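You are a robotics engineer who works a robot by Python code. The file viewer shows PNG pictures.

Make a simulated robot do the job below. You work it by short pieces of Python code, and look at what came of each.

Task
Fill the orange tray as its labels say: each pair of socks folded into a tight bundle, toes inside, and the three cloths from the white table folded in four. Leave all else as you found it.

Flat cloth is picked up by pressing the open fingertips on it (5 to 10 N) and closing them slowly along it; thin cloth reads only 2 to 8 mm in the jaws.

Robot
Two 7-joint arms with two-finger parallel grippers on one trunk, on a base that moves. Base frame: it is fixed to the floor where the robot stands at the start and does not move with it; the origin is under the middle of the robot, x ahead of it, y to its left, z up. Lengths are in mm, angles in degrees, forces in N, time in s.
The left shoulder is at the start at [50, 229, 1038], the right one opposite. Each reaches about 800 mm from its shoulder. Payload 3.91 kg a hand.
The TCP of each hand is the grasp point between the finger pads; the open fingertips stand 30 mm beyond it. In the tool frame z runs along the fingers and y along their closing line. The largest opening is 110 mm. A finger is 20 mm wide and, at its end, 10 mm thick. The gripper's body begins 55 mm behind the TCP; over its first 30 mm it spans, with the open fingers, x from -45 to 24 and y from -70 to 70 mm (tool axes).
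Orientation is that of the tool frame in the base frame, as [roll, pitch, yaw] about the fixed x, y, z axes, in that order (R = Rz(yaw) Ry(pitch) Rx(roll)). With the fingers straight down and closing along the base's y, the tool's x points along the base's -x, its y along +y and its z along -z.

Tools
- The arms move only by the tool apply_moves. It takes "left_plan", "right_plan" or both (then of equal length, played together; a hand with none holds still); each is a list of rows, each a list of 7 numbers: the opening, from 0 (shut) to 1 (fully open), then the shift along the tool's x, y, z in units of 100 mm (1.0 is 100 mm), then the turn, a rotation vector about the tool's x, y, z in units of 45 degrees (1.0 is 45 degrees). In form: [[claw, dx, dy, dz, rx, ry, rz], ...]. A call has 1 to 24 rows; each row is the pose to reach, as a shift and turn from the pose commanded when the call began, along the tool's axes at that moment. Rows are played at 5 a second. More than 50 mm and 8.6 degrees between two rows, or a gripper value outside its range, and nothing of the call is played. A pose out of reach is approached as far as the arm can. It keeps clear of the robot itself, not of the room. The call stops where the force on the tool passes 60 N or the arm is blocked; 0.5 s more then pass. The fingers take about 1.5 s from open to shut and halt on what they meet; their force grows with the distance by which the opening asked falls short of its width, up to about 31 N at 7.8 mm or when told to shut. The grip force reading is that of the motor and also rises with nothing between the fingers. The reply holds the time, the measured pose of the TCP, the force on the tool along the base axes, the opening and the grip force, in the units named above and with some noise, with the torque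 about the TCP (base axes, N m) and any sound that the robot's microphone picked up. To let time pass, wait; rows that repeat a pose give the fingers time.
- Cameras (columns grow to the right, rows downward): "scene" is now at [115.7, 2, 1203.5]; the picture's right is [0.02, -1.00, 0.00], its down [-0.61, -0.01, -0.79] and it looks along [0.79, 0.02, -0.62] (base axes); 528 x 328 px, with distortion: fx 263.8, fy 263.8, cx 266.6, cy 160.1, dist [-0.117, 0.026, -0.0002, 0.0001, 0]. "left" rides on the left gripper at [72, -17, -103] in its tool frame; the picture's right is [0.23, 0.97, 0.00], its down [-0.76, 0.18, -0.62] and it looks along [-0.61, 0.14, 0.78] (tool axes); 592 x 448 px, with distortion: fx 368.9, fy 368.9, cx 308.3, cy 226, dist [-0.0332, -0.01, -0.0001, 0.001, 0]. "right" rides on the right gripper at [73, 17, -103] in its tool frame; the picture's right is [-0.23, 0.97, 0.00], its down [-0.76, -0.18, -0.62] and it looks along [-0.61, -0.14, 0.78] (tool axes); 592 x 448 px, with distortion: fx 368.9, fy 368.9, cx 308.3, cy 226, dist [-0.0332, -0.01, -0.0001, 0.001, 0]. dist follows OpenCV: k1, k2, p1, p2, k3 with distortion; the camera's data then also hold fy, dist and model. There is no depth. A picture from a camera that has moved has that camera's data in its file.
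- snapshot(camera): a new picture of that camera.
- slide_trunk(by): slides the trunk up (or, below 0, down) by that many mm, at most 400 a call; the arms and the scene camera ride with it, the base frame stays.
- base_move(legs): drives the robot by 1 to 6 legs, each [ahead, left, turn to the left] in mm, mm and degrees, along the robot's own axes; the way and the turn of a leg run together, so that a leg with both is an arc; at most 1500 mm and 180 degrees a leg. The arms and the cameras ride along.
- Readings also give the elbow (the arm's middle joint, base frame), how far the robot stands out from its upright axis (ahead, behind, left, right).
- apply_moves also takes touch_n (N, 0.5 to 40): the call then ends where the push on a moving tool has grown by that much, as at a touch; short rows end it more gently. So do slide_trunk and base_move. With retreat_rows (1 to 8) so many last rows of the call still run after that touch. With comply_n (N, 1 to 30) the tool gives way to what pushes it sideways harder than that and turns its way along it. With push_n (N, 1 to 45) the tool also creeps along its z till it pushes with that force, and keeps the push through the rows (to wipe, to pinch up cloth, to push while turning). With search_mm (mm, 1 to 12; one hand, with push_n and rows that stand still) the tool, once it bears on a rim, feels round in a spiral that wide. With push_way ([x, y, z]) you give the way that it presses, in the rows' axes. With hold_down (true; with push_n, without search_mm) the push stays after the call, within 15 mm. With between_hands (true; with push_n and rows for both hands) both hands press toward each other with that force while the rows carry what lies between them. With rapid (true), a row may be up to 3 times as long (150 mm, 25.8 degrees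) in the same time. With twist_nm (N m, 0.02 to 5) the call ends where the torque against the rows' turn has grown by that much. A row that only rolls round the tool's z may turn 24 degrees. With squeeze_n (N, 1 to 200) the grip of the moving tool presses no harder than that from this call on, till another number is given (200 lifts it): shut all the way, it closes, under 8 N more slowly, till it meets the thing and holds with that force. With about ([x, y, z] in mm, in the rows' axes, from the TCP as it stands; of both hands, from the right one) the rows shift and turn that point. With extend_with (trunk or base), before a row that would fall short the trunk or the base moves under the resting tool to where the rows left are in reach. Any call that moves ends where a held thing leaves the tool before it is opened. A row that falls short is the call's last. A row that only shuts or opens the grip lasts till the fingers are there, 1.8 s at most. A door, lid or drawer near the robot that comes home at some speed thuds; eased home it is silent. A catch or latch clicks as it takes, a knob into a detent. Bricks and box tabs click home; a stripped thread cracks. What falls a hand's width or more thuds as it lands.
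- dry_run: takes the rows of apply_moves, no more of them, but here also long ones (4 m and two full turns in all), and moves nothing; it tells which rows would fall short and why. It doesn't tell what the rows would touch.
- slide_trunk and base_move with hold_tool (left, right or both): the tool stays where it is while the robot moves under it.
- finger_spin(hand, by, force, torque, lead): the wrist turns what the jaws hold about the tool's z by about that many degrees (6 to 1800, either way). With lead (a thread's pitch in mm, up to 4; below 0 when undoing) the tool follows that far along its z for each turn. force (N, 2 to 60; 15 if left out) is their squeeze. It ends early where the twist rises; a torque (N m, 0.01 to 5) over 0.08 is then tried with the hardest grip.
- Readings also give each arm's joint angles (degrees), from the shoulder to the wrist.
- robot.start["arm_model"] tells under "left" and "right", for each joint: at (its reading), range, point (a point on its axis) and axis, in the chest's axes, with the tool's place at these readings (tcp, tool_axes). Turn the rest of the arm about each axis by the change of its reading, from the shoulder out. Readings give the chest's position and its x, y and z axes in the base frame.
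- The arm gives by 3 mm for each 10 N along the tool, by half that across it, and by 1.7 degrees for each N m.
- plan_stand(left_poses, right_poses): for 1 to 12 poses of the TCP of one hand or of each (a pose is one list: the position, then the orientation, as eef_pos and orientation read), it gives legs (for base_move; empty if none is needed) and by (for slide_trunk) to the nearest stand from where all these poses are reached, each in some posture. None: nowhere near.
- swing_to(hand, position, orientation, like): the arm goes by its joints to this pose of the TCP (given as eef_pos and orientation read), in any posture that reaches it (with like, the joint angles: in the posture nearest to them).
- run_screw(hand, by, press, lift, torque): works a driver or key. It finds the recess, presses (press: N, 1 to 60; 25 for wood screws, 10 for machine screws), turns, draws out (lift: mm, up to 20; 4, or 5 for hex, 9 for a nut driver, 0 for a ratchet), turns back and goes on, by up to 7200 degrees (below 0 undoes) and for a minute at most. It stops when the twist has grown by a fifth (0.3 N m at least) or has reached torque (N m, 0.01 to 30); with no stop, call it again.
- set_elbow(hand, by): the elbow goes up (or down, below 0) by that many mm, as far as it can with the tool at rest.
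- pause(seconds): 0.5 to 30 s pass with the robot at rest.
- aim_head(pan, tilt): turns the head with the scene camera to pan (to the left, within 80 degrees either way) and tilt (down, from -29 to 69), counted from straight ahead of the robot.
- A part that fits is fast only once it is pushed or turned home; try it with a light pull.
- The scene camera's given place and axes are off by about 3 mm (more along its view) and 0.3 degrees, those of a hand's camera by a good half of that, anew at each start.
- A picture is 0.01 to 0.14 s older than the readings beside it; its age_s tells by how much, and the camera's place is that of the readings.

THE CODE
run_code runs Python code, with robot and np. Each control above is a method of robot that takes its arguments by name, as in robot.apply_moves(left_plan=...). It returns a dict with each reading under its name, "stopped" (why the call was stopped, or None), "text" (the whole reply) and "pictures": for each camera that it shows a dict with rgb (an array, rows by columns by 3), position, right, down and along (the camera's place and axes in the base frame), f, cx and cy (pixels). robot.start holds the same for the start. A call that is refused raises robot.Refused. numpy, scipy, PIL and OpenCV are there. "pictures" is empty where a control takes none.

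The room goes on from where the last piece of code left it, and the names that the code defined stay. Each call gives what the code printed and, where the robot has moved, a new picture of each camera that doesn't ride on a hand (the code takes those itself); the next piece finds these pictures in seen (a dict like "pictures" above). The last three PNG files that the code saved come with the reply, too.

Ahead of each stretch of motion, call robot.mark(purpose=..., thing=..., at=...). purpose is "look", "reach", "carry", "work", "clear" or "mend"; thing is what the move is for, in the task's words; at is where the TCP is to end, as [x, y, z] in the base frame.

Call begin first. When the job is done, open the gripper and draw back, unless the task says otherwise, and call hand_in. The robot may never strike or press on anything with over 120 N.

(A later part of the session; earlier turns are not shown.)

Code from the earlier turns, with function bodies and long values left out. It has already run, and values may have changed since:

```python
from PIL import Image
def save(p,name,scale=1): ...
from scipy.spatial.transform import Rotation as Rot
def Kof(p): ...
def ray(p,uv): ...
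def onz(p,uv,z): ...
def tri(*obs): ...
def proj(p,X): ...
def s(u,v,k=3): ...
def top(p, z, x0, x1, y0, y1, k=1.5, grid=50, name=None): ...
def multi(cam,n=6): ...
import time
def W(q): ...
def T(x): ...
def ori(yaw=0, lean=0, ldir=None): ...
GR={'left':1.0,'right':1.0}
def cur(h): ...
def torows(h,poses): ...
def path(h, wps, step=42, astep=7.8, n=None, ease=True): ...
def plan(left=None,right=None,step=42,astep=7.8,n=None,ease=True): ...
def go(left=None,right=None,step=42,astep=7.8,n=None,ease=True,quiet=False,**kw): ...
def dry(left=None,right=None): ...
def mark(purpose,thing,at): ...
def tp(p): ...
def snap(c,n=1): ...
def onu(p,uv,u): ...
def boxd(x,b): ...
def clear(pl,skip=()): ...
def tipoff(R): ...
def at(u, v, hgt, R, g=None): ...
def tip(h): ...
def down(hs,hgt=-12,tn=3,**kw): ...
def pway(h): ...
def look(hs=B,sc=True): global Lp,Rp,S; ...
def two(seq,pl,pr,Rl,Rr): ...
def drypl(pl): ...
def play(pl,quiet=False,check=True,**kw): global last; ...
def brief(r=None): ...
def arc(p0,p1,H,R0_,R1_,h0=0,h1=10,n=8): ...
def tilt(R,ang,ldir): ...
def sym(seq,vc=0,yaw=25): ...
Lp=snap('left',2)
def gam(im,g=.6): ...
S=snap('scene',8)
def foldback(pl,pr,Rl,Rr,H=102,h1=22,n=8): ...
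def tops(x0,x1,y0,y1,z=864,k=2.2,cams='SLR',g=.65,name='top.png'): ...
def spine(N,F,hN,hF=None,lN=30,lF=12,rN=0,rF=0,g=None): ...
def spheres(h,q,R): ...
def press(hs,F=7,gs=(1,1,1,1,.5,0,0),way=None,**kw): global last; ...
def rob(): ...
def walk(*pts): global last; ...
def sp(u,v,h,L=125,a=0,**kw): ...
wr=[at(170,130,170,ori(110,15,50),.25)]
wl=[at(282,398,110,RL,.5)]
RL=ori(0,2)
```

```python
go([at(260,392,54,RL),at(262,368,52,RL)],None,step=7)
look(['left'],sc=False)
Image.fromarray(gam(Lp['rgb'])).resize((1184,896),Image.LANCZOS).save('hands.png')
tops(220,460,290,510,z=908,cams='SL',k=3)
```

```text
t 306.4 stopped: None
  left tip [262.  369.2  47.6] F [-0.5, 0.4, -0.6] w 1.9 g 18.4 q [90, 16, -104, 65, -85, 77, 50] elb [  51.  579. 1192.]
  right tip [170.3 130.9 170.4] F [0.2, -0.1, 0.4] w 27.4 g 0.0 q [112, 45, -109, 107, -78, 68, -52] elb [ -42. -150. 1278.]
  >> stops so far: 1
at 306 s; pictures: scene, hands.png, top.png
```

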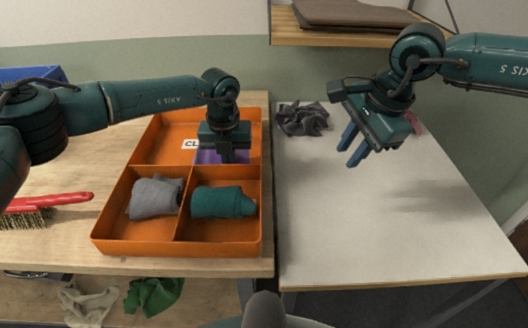

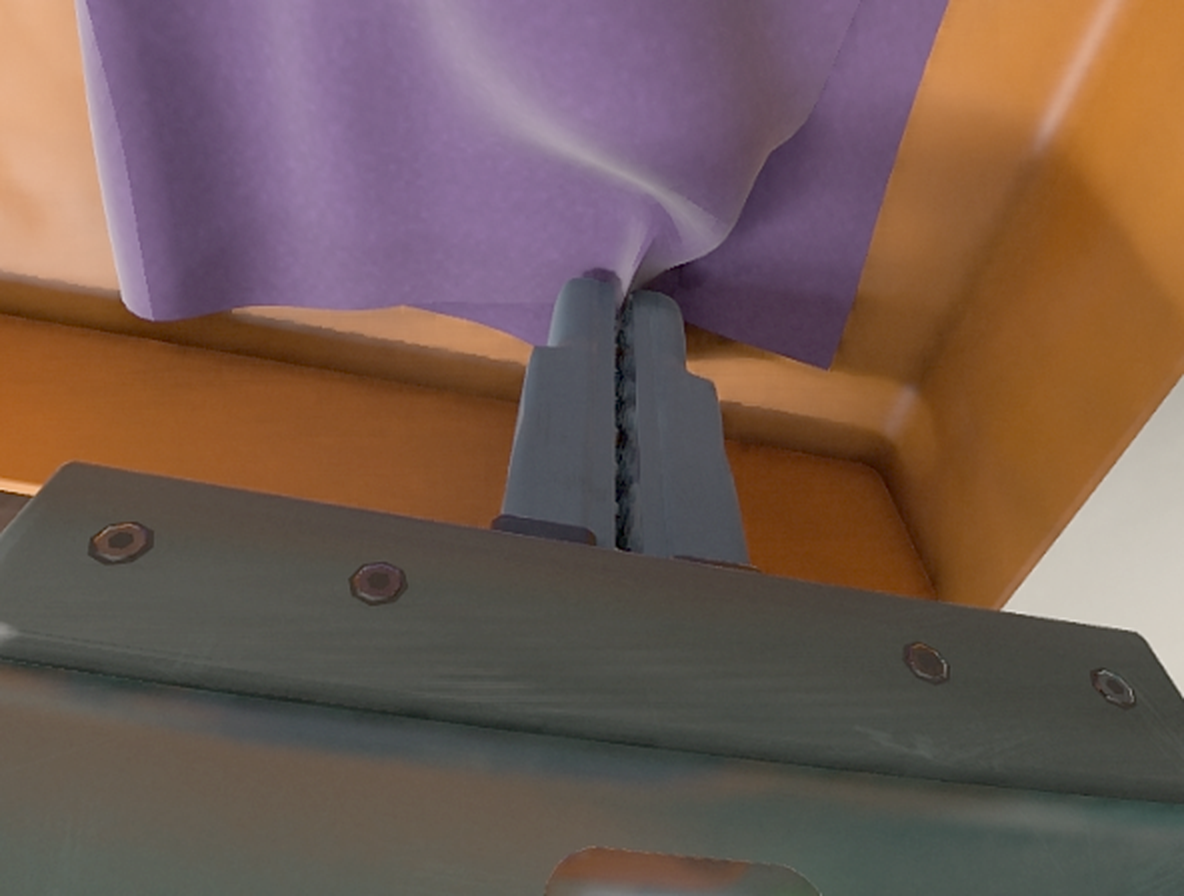

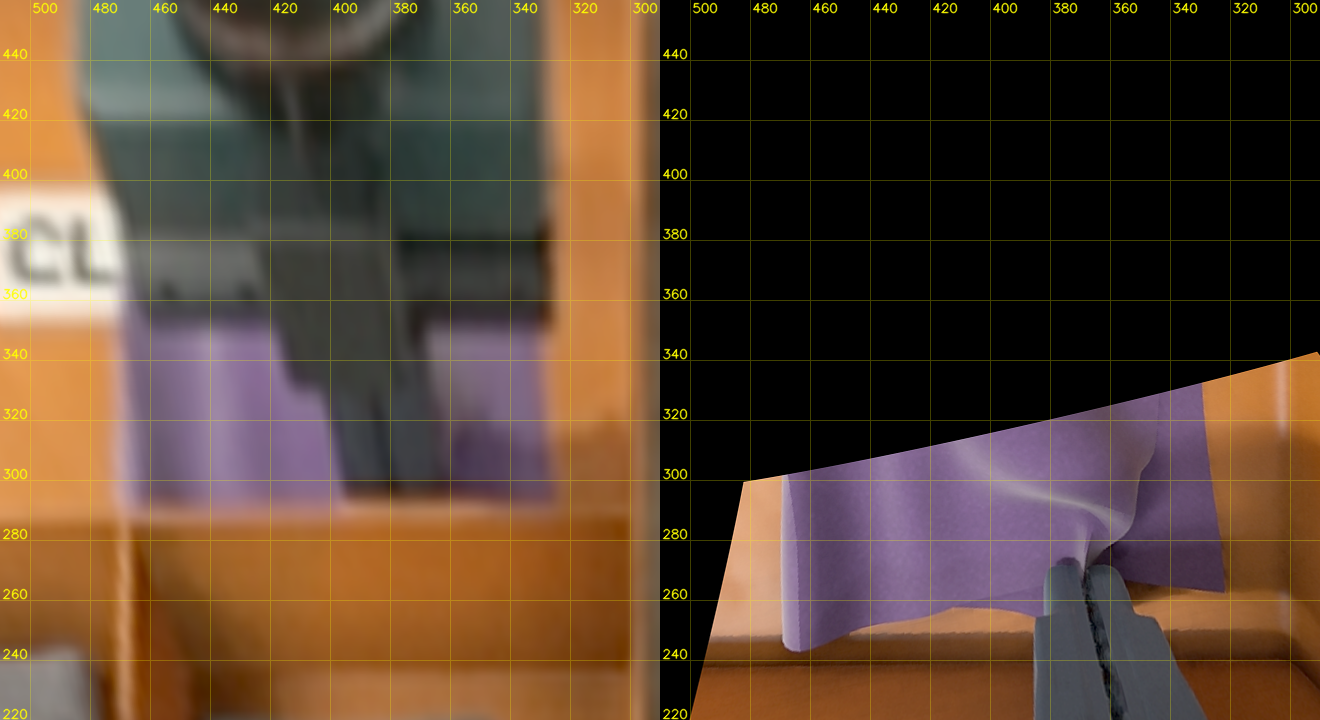

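```python
go([at(266,366,46,RL)],None,step=7,quiet=True)
last=robot.apply_moves(left_plan=[[g,0,0,0,0,0,0] for g in (0,0,0,.24)],push_n=2.5,push_way=pway('left'));GR['left']=.24
mark('clear','purple cloth',at(280,385,170,RL)[0])
go([at(266,366,75,RL,.3),at(285,375,165,ori(-5,32),.85)],None,step=28)
look(['left'],sc=False)
Image.fromarray(gam(Lp['rgb'])).resize((1184,896),Image.LANCZOS).save('hands.png')
tops(220,460,290,510,z=908,cams='SL',k=3.4)
```

```text
t 309.9 stopped: None
  left tip [284.6 373.7 165.2] F [-0.1, 0.1, -0.9] w 93.5 g 0.1 q [104, 28, -104, 93, -108, 67, 66] elb [  24.  639. 1258.]
  right tip [170.3 130.8 170.3] F [0.1, -0.2, 0.2] w 27.4 g 0.1 q [112, 45, -109, 107, -78, 68, -52] elb [ -42. -150. 1278.]
  >> stops so far: 1
at 310 s; pictures: scene, hands.png, top.png
```

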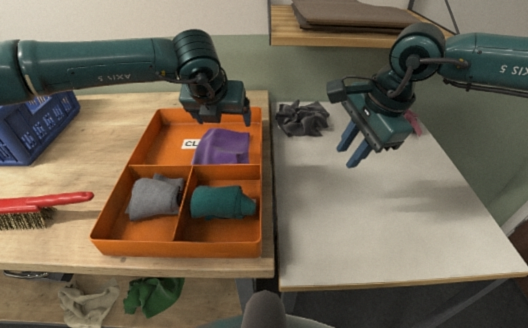

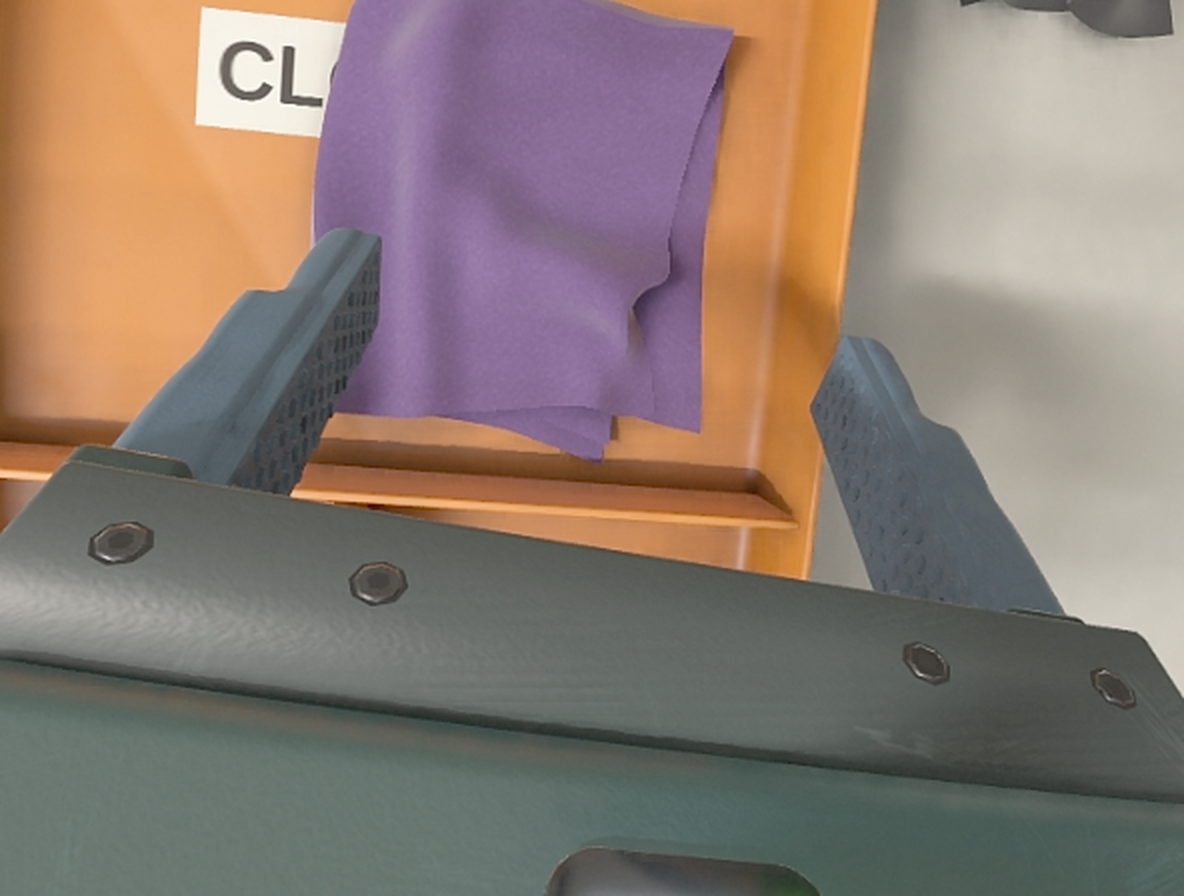

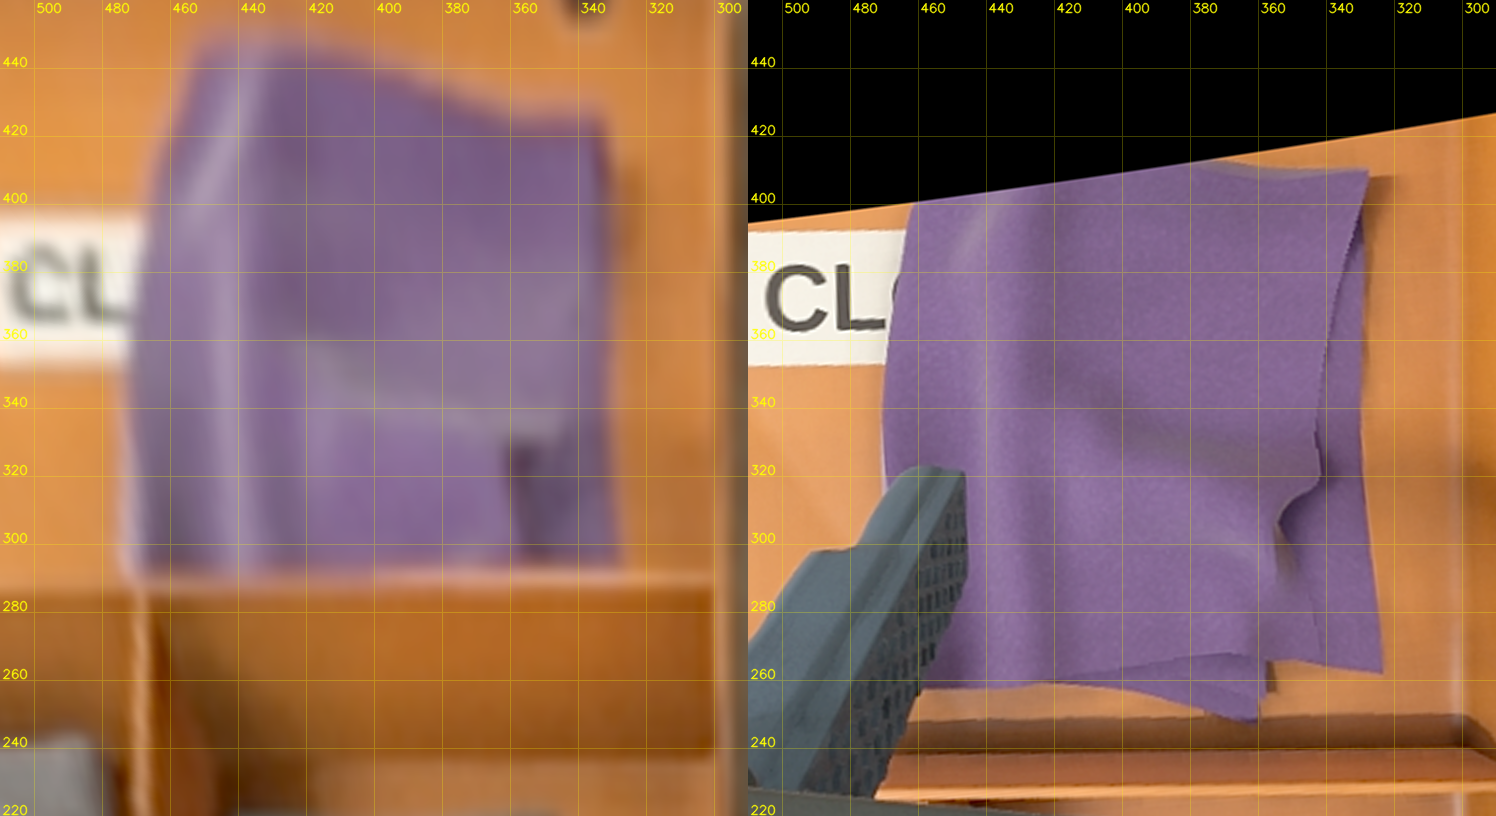

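```python
def walk(*pts,turn=0.):
    global last
    p=rob(); legs=[]; q=p[:2]
    for i,t in enumerate(pts):
        dth=float(turn-p[2]) if i==len(pts)-1 else 0.
        d=Rot.from_euler('z',-(p[2]+dth/2),degrees=True).apply([t[0]-q[0],t[1]-q[1],0]); legs.append([float(d[0]),float(d[1]),dth]); q=np.array(t,float)
    last=robot.base_move(legs=legs); brief(); print('robot',rob().round(1))
    if last['stopped']: raise Exception('stopped')
wl=[at(235,375,180,ori(0,40),.28)];wr=[at(225,175,180,ori(24,42),.28)]
print(clear(plan(wl,wr)))
mark('reach','near corners of the black cloth',at(505,110,0,ori(30,48))[0])
go(wl,wr,quiet=True)
walk((-303,115),(-243,38),turn=8)
last=robot.slide_trunk(by=-70);brief()
look(sc=False)
Image.fromarray(gam(S['rgb'][70:190,180:400],.5)).resize((1540,840),Image.LANCZOS).save('crop.png')
```

```text
{}
t 316.8 stopped: None
  left tip [278.5 203.  179.8] F [-0.1, 0.1, -0.7] w 30.4 g 0.1 q [108, 31, -107, 110, -119, 72, 88] elb [  15.  448. 1273.]
  right tip [298.6   2.5 180.1] F [1.5, 0.0, 0.2] w 30.0 g 0.1 q [109, 45, -109, 116, -116, 51, 59] elb [  89. -356. 1264.]
  >> stops so far: 1
robot [-245.5   37.4    8.1]
t 318.3 stopped: None
  left tip [278.9 202.7 110.7] F [-0.2, 0.0, -0.8] w 30.4 g 0.1 q [107, 31, -106, 110, -120, 72, 88] elb [  16.  447. 1204.]
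  right tip [298.8   2.4 111.3] F [1.4, 0.0, 0.2] w 30.0 g 0.0 q [108, 45, -109, 116, -116, 51, 59] elb [  89. -357. 1195.]
  >> stops so far: 1
at 318 s; pictures: scene, hands.png, crop.png
```

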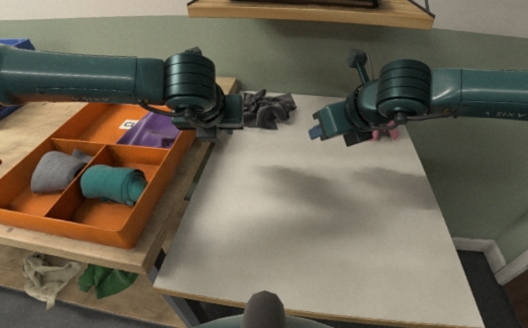

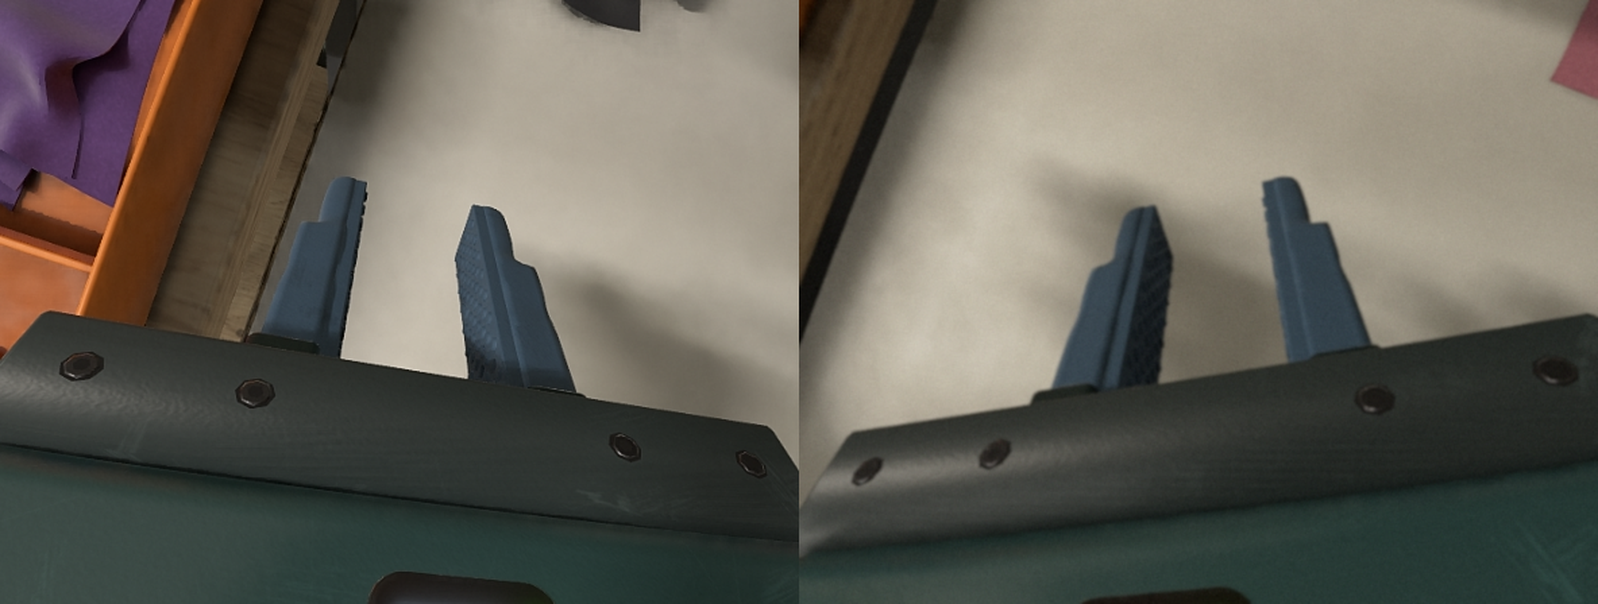

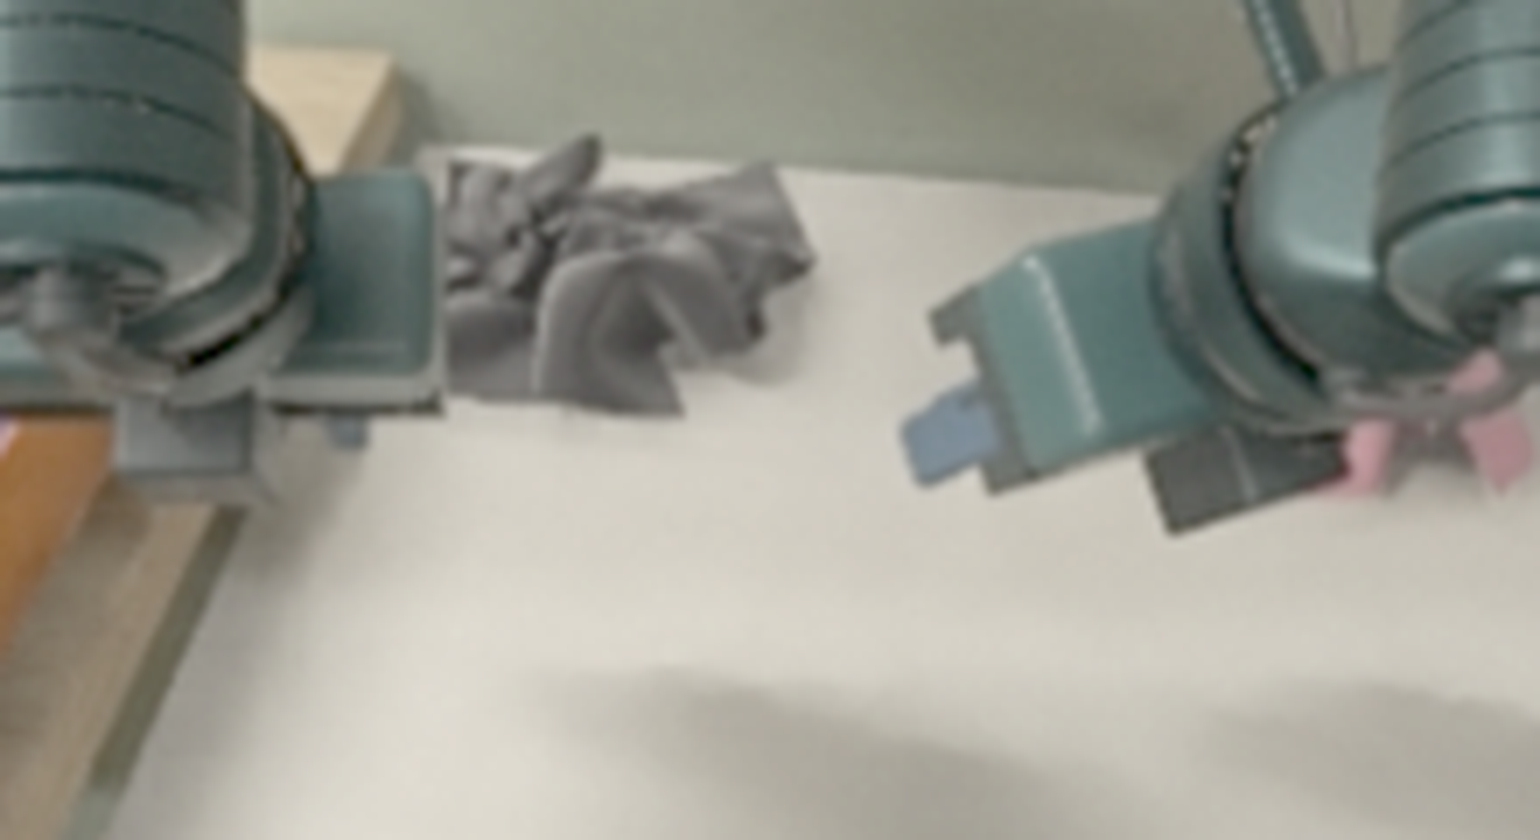

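```python
RL=ori(12,45);RR=ori(38,46)
wl=[at(380,205,85,RL),at(455,212,68,RL,.4)];wr=[at(380,25,85,RR),at(470,70,66,RR,.4)]
print(clear(plan(wl,wr)))
go(wl,wr)
look(sc=False)
Image.fromarray(gam(Lp['rgb'],.45)).resize((1184,896),Image.LANCZOS).save('hands.png')
tops(420,640,50,290,z=863,cams='LR',k=3.4,g=.45)
```

```text
{'l:shelf': (49, 3), 'l:socks': (62, 1), 'l:trayR': (35, 5), 'l:bench': (59, 5), 'r:shelf': (33, 5), 'r:table': (68, 5), 'hands': (23, 5)}
t 320.0 stopped: None
  left tip [454.9 212.6  67.3] F [-0.1, 0.0, -0.7] w 43.3 g 0.1 q [95, 12, -107, 63, -121, 56, 71] elb [  71.  358. 1148.]
  right tip [469.1  70.2  65. ] F [1.3, -0.1, 0.1] w 44.5 g 0.1 q [94, 21, -106, 65, -95, 34, 21] elb [ 145. -237. 1142.]
  >> stops so far: 1
at 320 s; pictures: scene, hands.png, top.png
```

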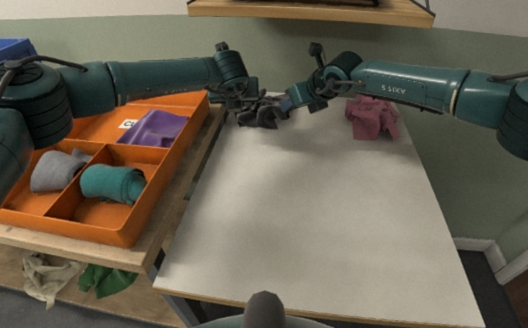

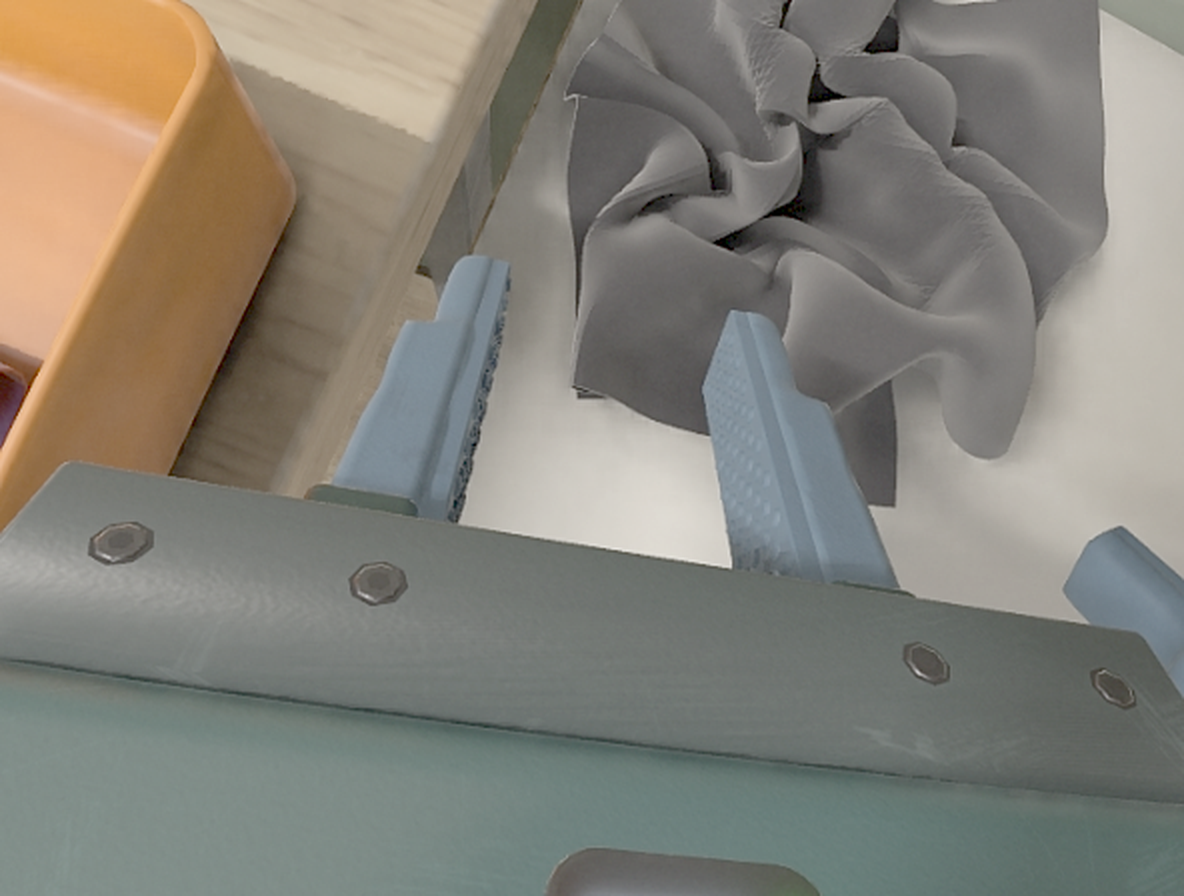

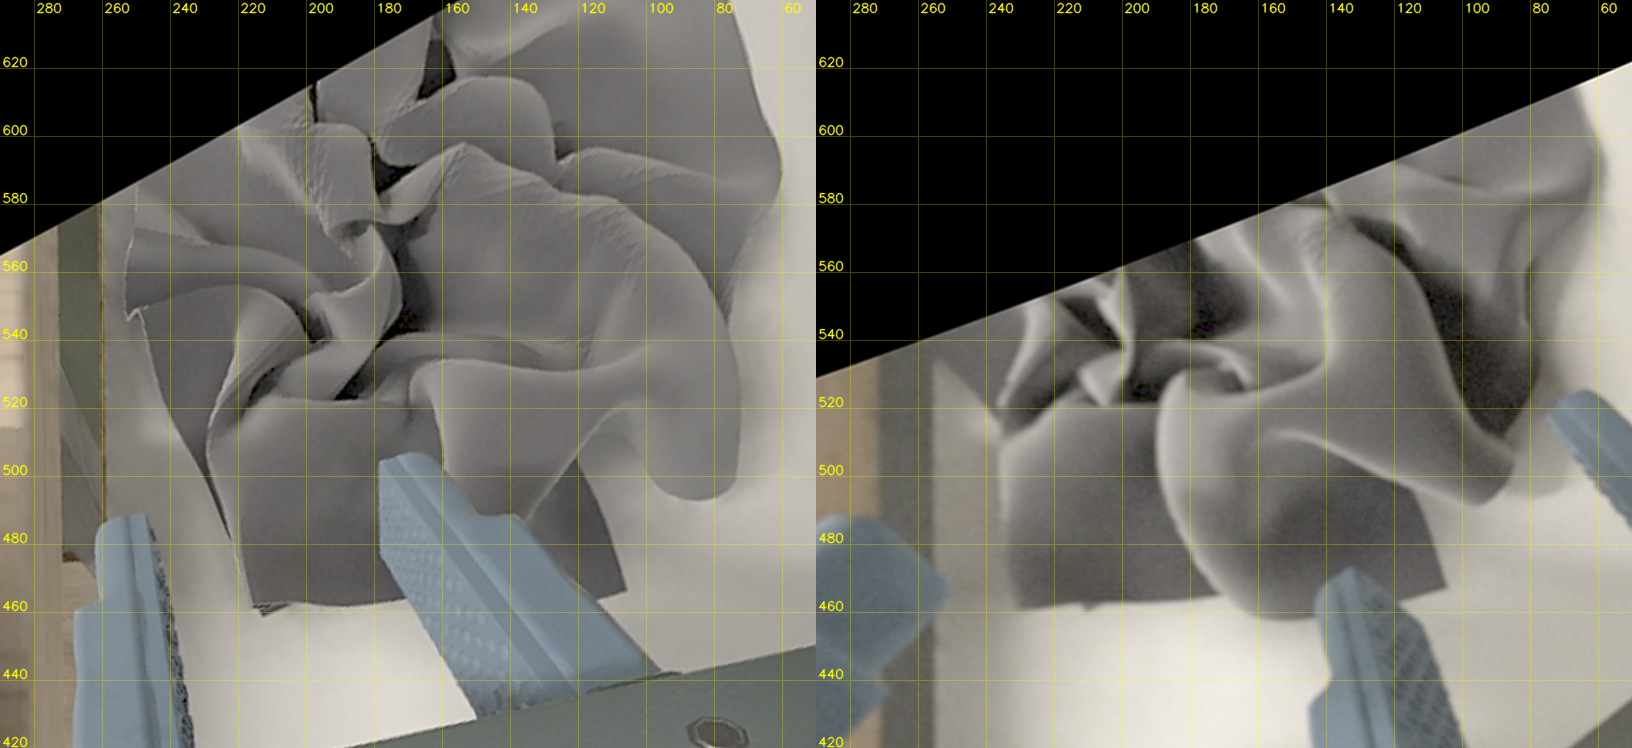

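```python
Lp=snap('left',8);Rp=snap('right',10)
a=Image.fromarray(gam(Lp['rgb'][30:230,265:385],.4)).resize((720,1200),Image.BICUBIC)
uv=proj(Rp,[480,212,872])[0];print(uv)
x0,y0=max(int(uv[0])-60,0),max(int(uv[1])-110,0)
b=Image.fromarray(gam(Rp['rgb'][y0:y0+200,x0:x0+140],.4)).resize((840,1200),Image.BICUBIC)
Image.fromarray(np.hstack([np.array(a),np.array(b)])).save('crop.png');print(x0,y0)
```

```text
[146.11009647  90.70831479]
86 0
at 320 s; pictures: crop.png
```

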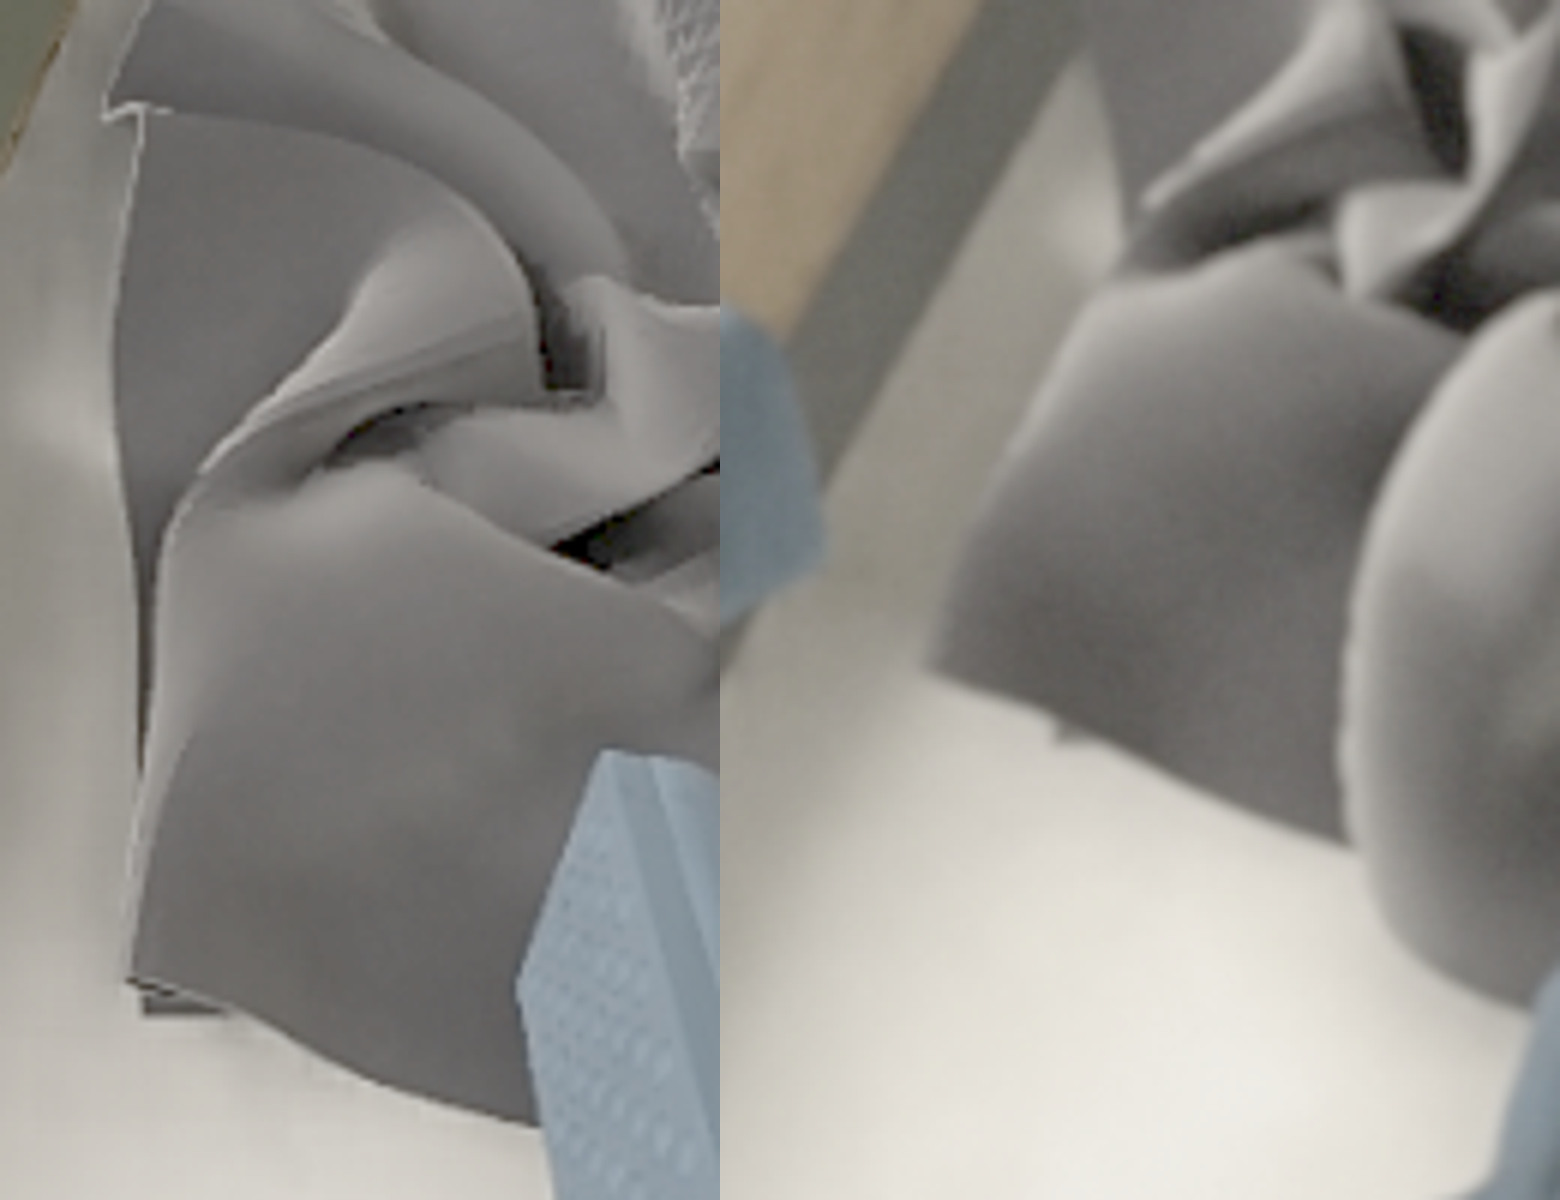

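```python
RR=ori(46,45)
wr=[at(466,108,24,RR,.25),at(477,121,9,RR,.25)]
wl=[at(440,228,85,RL,.3)]
print(clear(plan(wl,wr)))
mark('reach','right near corner of the black cloth',wr[-1][0])
go(wl,wr,step=22,quiet=True)
down(['right'],quiet=True);print(tip('right'))
press(['right'],F=7,gs=[1,1,1,.5,0,0])
look(sc=False)
Image.fromarray(np.hstack([gam(Lp['rgb'],.45),gam(Rp['rgb'],.45)])).resize((1600,605),Image.LANCZOS).save('hands.png')
```

```text
{'l:shelf': (41, 1), 'l:trayR': (35, 0), 'l:trayB': (64, 1), 'l:bench': (58, 0), 'r:shelf': (57, 0), 'r:table': (11, 1), 'hands': (22, 0)}
[477.89857999 121.27629554  -1.28810832]
t 329.6 stopped: None
  left tip [439.7 227.3  85.5] F [-0.2, -0.1, -0.6] w 34.2 g 0.1 q [98, 17, -107, 69, -121, 57, 71] elb [  61.  382. 1160.]
  right tip [477.9 121.9  -1.4] F [0.8, -0.9, 7.2] w 3.4 g 2.9 q [83, 10, -99, 45, -84, 32, -4] elb [ 147. -174. 1084.]
  >> stops so far: 1
at 330 s; pictures: scene, hands.png
```

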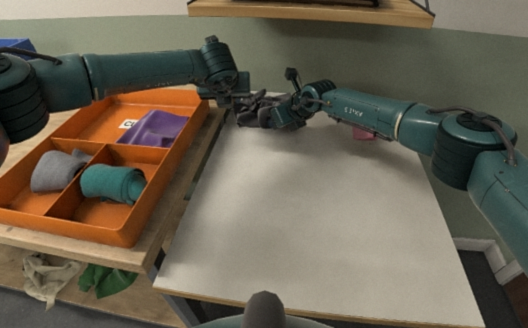

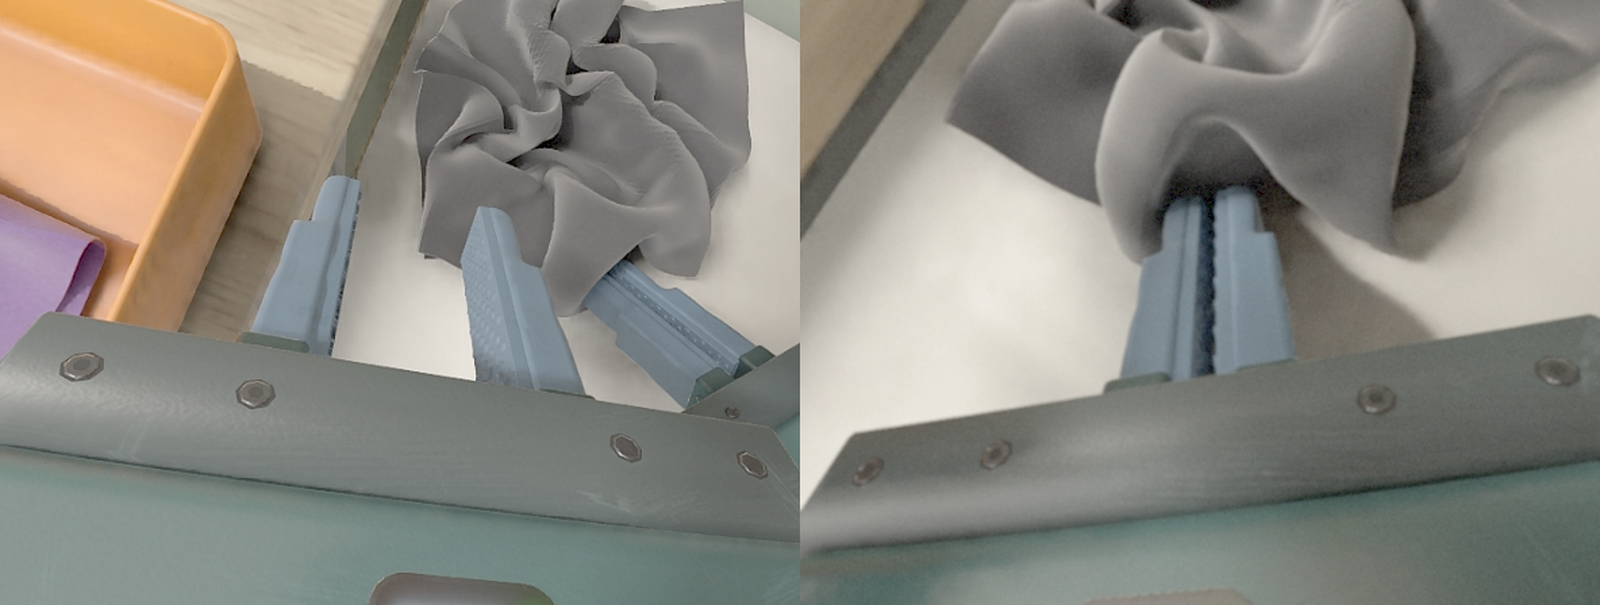

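```python
wr=[at(460,95,18,RR),at(432,-15,30,ori(42,45))]
wl=[at(435,200,80,ori(5,45))]
print(clear(plan(wl,wr)))
mark('work','spread the black cloth',wr[-1][0])
go(wl,wr,step=20)
look(sc=False)
Image.fromarray(gam(Lp['rgb'],.45)).resize((1184,896),Image.LANCZOS).save('hands.png')
tops(380,640,-20,290,z=863,cams='SL',k=2.8,g=.45)
```

```text
{'l:shelf': (42, 0), 'l:trayR': (40, 0), 'l:trayB': (68, 0), 'l:bench': (63, 0), 'r:table': (11, 0), 'hands': (37, 0)}
t 331.8 stopped: None
  left tip [435.8 200.1  79.9] F [-0.1, 0.0, -0.7] w 34.2 g 0.1 q [97, 17, -106, 71, -121, 54, 67] elb [  63.  380. 1157.]
  right tip [432.3 -16.   26.7] F [1.1, 0.1, -0.2] w 1.5 g 30.8 q [91, 38, -106, 80, -97, 31, 14] elb [ 117. -324. 1125.]
  >> stops so far: 1
at 332 s; pictures: scene, hands.png, top.png
```

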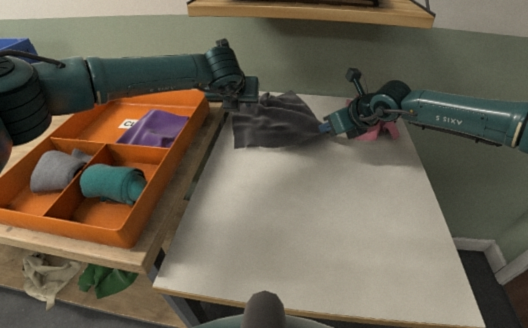

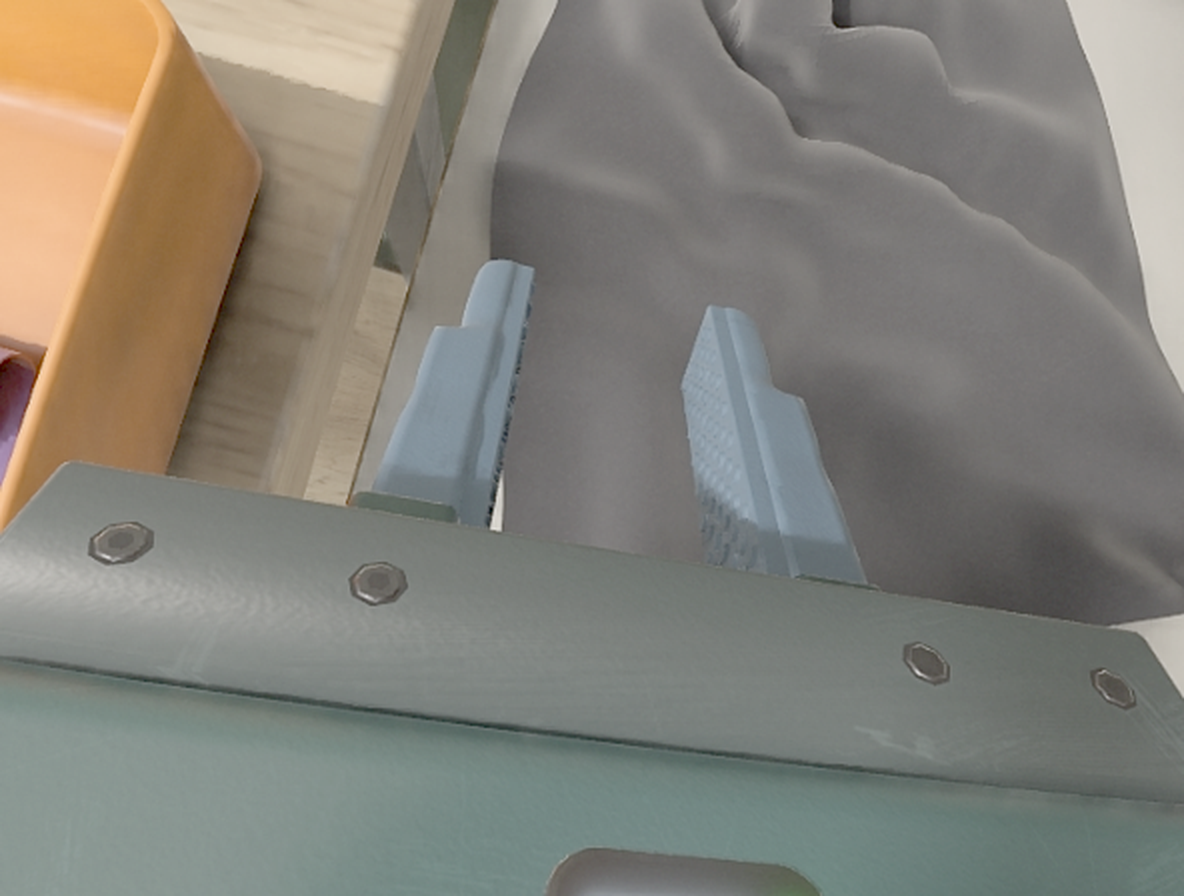

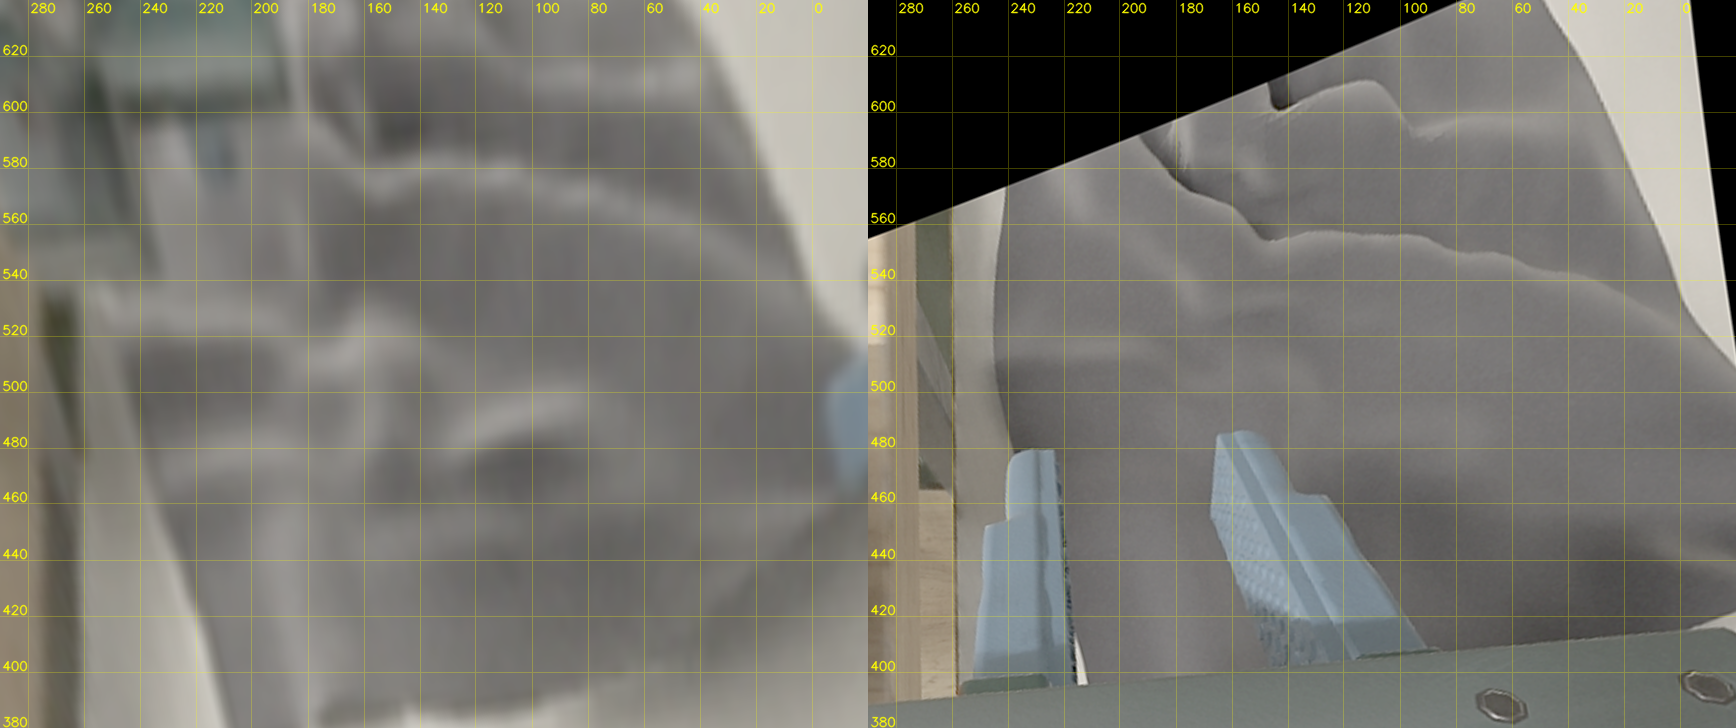

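```python
RL=ori(-3,36)
wl=[at(378,190,45,RL,.25)]
print(clear(plan(wl,None)))
mark('reach','left near corner of the black cloth',at(385,188,0,RL)[0])
go(wl,None,step=25,quiet=True)
look(['left'],sc=False)
Image.fromarray(gam(Lp['rgb'],.45)).resize((1184,896),Image.LANCZOS).save('hands.png')
tops(330,470,110,270,z=863,cams='SL',k=4,g=.45)
```

```text
{'l:shelf': (61, 0), 'l:trayR': (30, 1), 'l:bench': (66, 1), 'l:table': (48, 1)}
at 333 s; pictures: scene, hands.png, top.png
```

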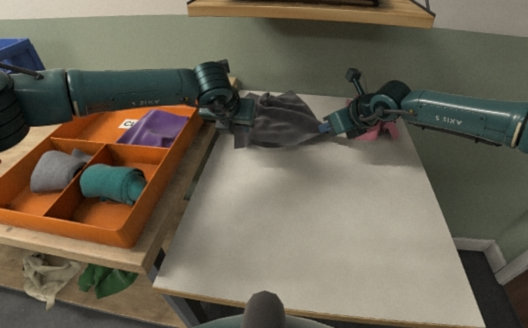

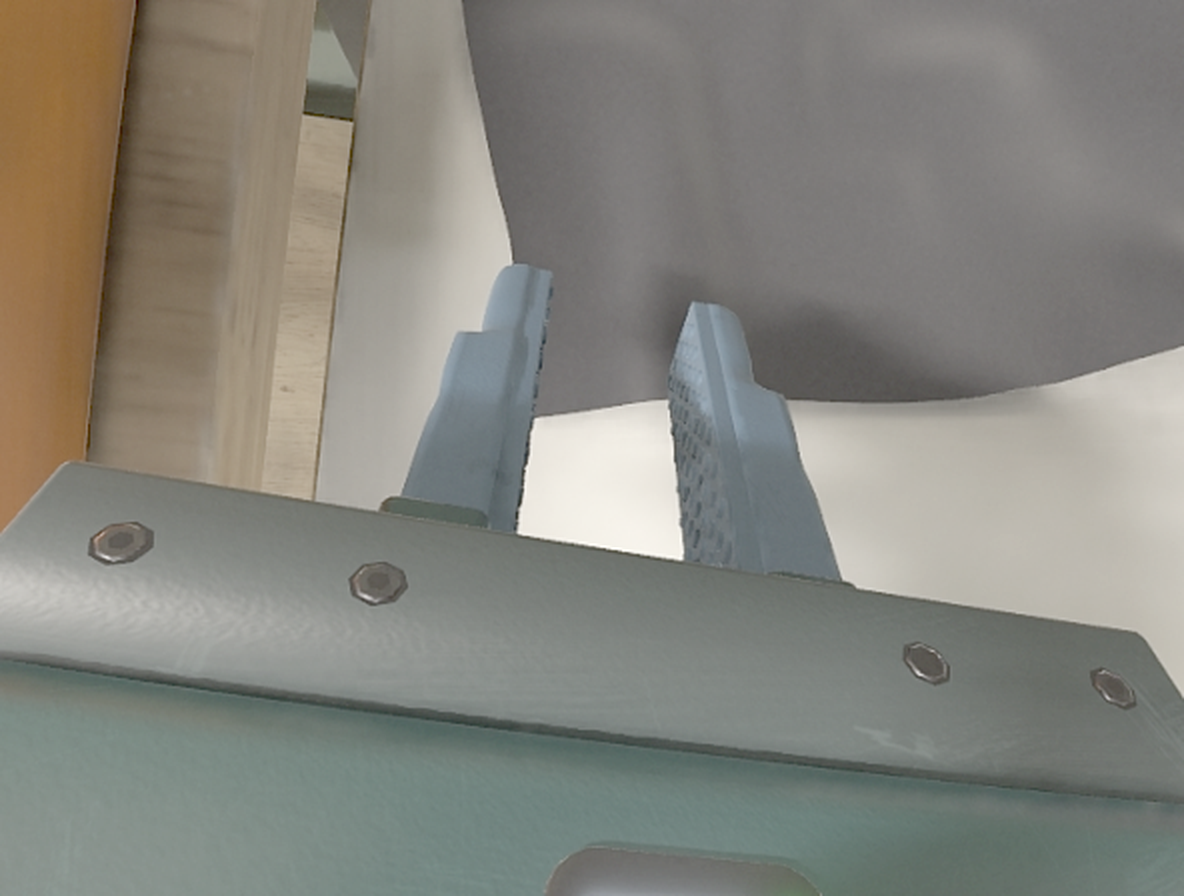

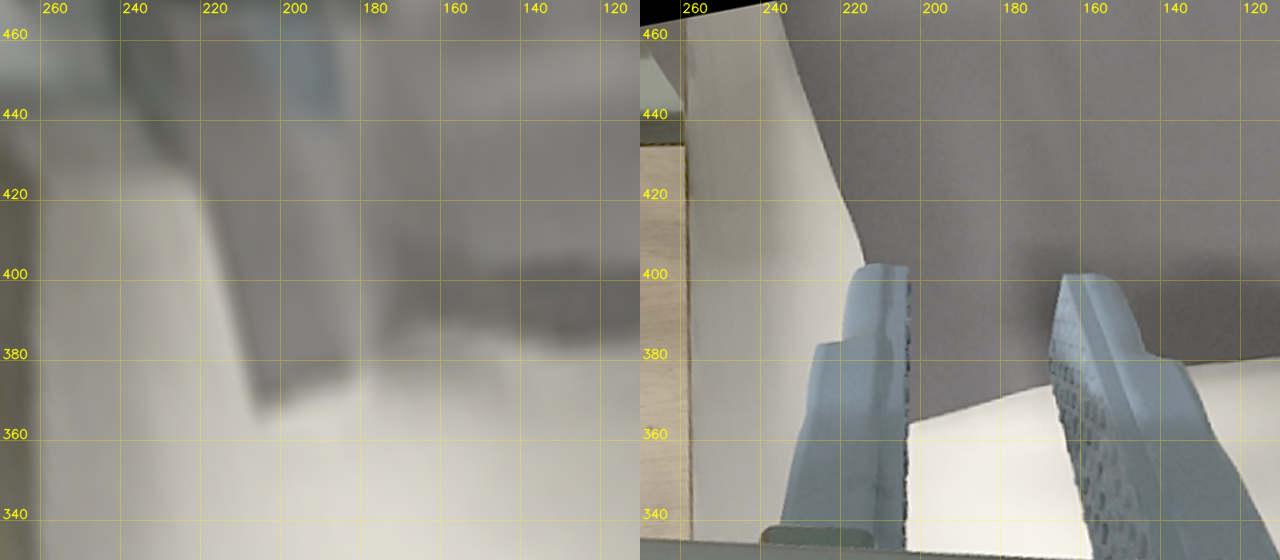

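```python
wl=[at(381,190,9,RL,.24)]
print(clear(plan(wl,None)))
go(wl,None,step=22,quiet=True)
down(['left'],quiet=True);print(tip('left'))
press(['left'],F=7,gs=[1,1,1,.5,0,0])
wl=[at(365,170,50,ori(-6,37)),at(290,135,120,ori(-12,38)),at(200,122,240,ori(-16,38)),at(140,120,310,ori(-16,36))]
wr=[at(405,-35,55,ori(38,44)),at(305,-72,120,ori(32,42)),at(205,-86,240,ori(28,40)),at(140,-88,310,ori(28,38))]
print(clear(plan(wl,wr)))
mark('work','lift and spread the black cloth',wl[-1][0])
go(wl,wr,step=30)
time.sleep(1.5)
look()
```

```text
{'l:socks': (60, 0), 'l:trayR': (20, 0), 'l:bench': (32, 0), 'l:table': (12, 0)}
[ 3.81409263e+02  1.88805675e+02 -1.92080016e-01]
t 342.5 stopped: None
  left tip [381.3 187.5  -0.4] F [1.3, -0.8, 6.9] w 4.2 g 6.6 q [92, 20, -108, 79, -118, 51, 62] elb [  56.  400. 1129.]
  right tip [431.8 -15.4  26.5] F [0.6, 1.0, -0.3] w 1.5 g 30.7 q [91, 38, -106, 80, -97, 31, 14] elb [ 117. -323. 1125.]
  >> stops so far: 1
{'l:shelf': (68, 2), 'l:socks': (62, 0), 'l:trayR': (27, 0), 'l:bench': (41, 0), 'l:table': (19, 0), 'r:shelf': (52, 2), 'r:table': (41, 0)}
t 346.3 stopped: None
  left tip [141.6 118.2 305.7] F [-0.2, -0.4, -0.9] w 1.9 g 30.8 q [128, 31, -83, 116, -81, 83, 66] elb [ -32.  440. 1298.]
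  right tip [140.4 -88.  310.3] F [1.1, 0.3, 0.0] w 1.5 g 30.9 q [136, 61, -86, 130, -74, 85, 53] elb [ -11. -429. 1248.]
  >> stops so far: 1
at 349 s; pictures: scene, hands.png, scene.png
```

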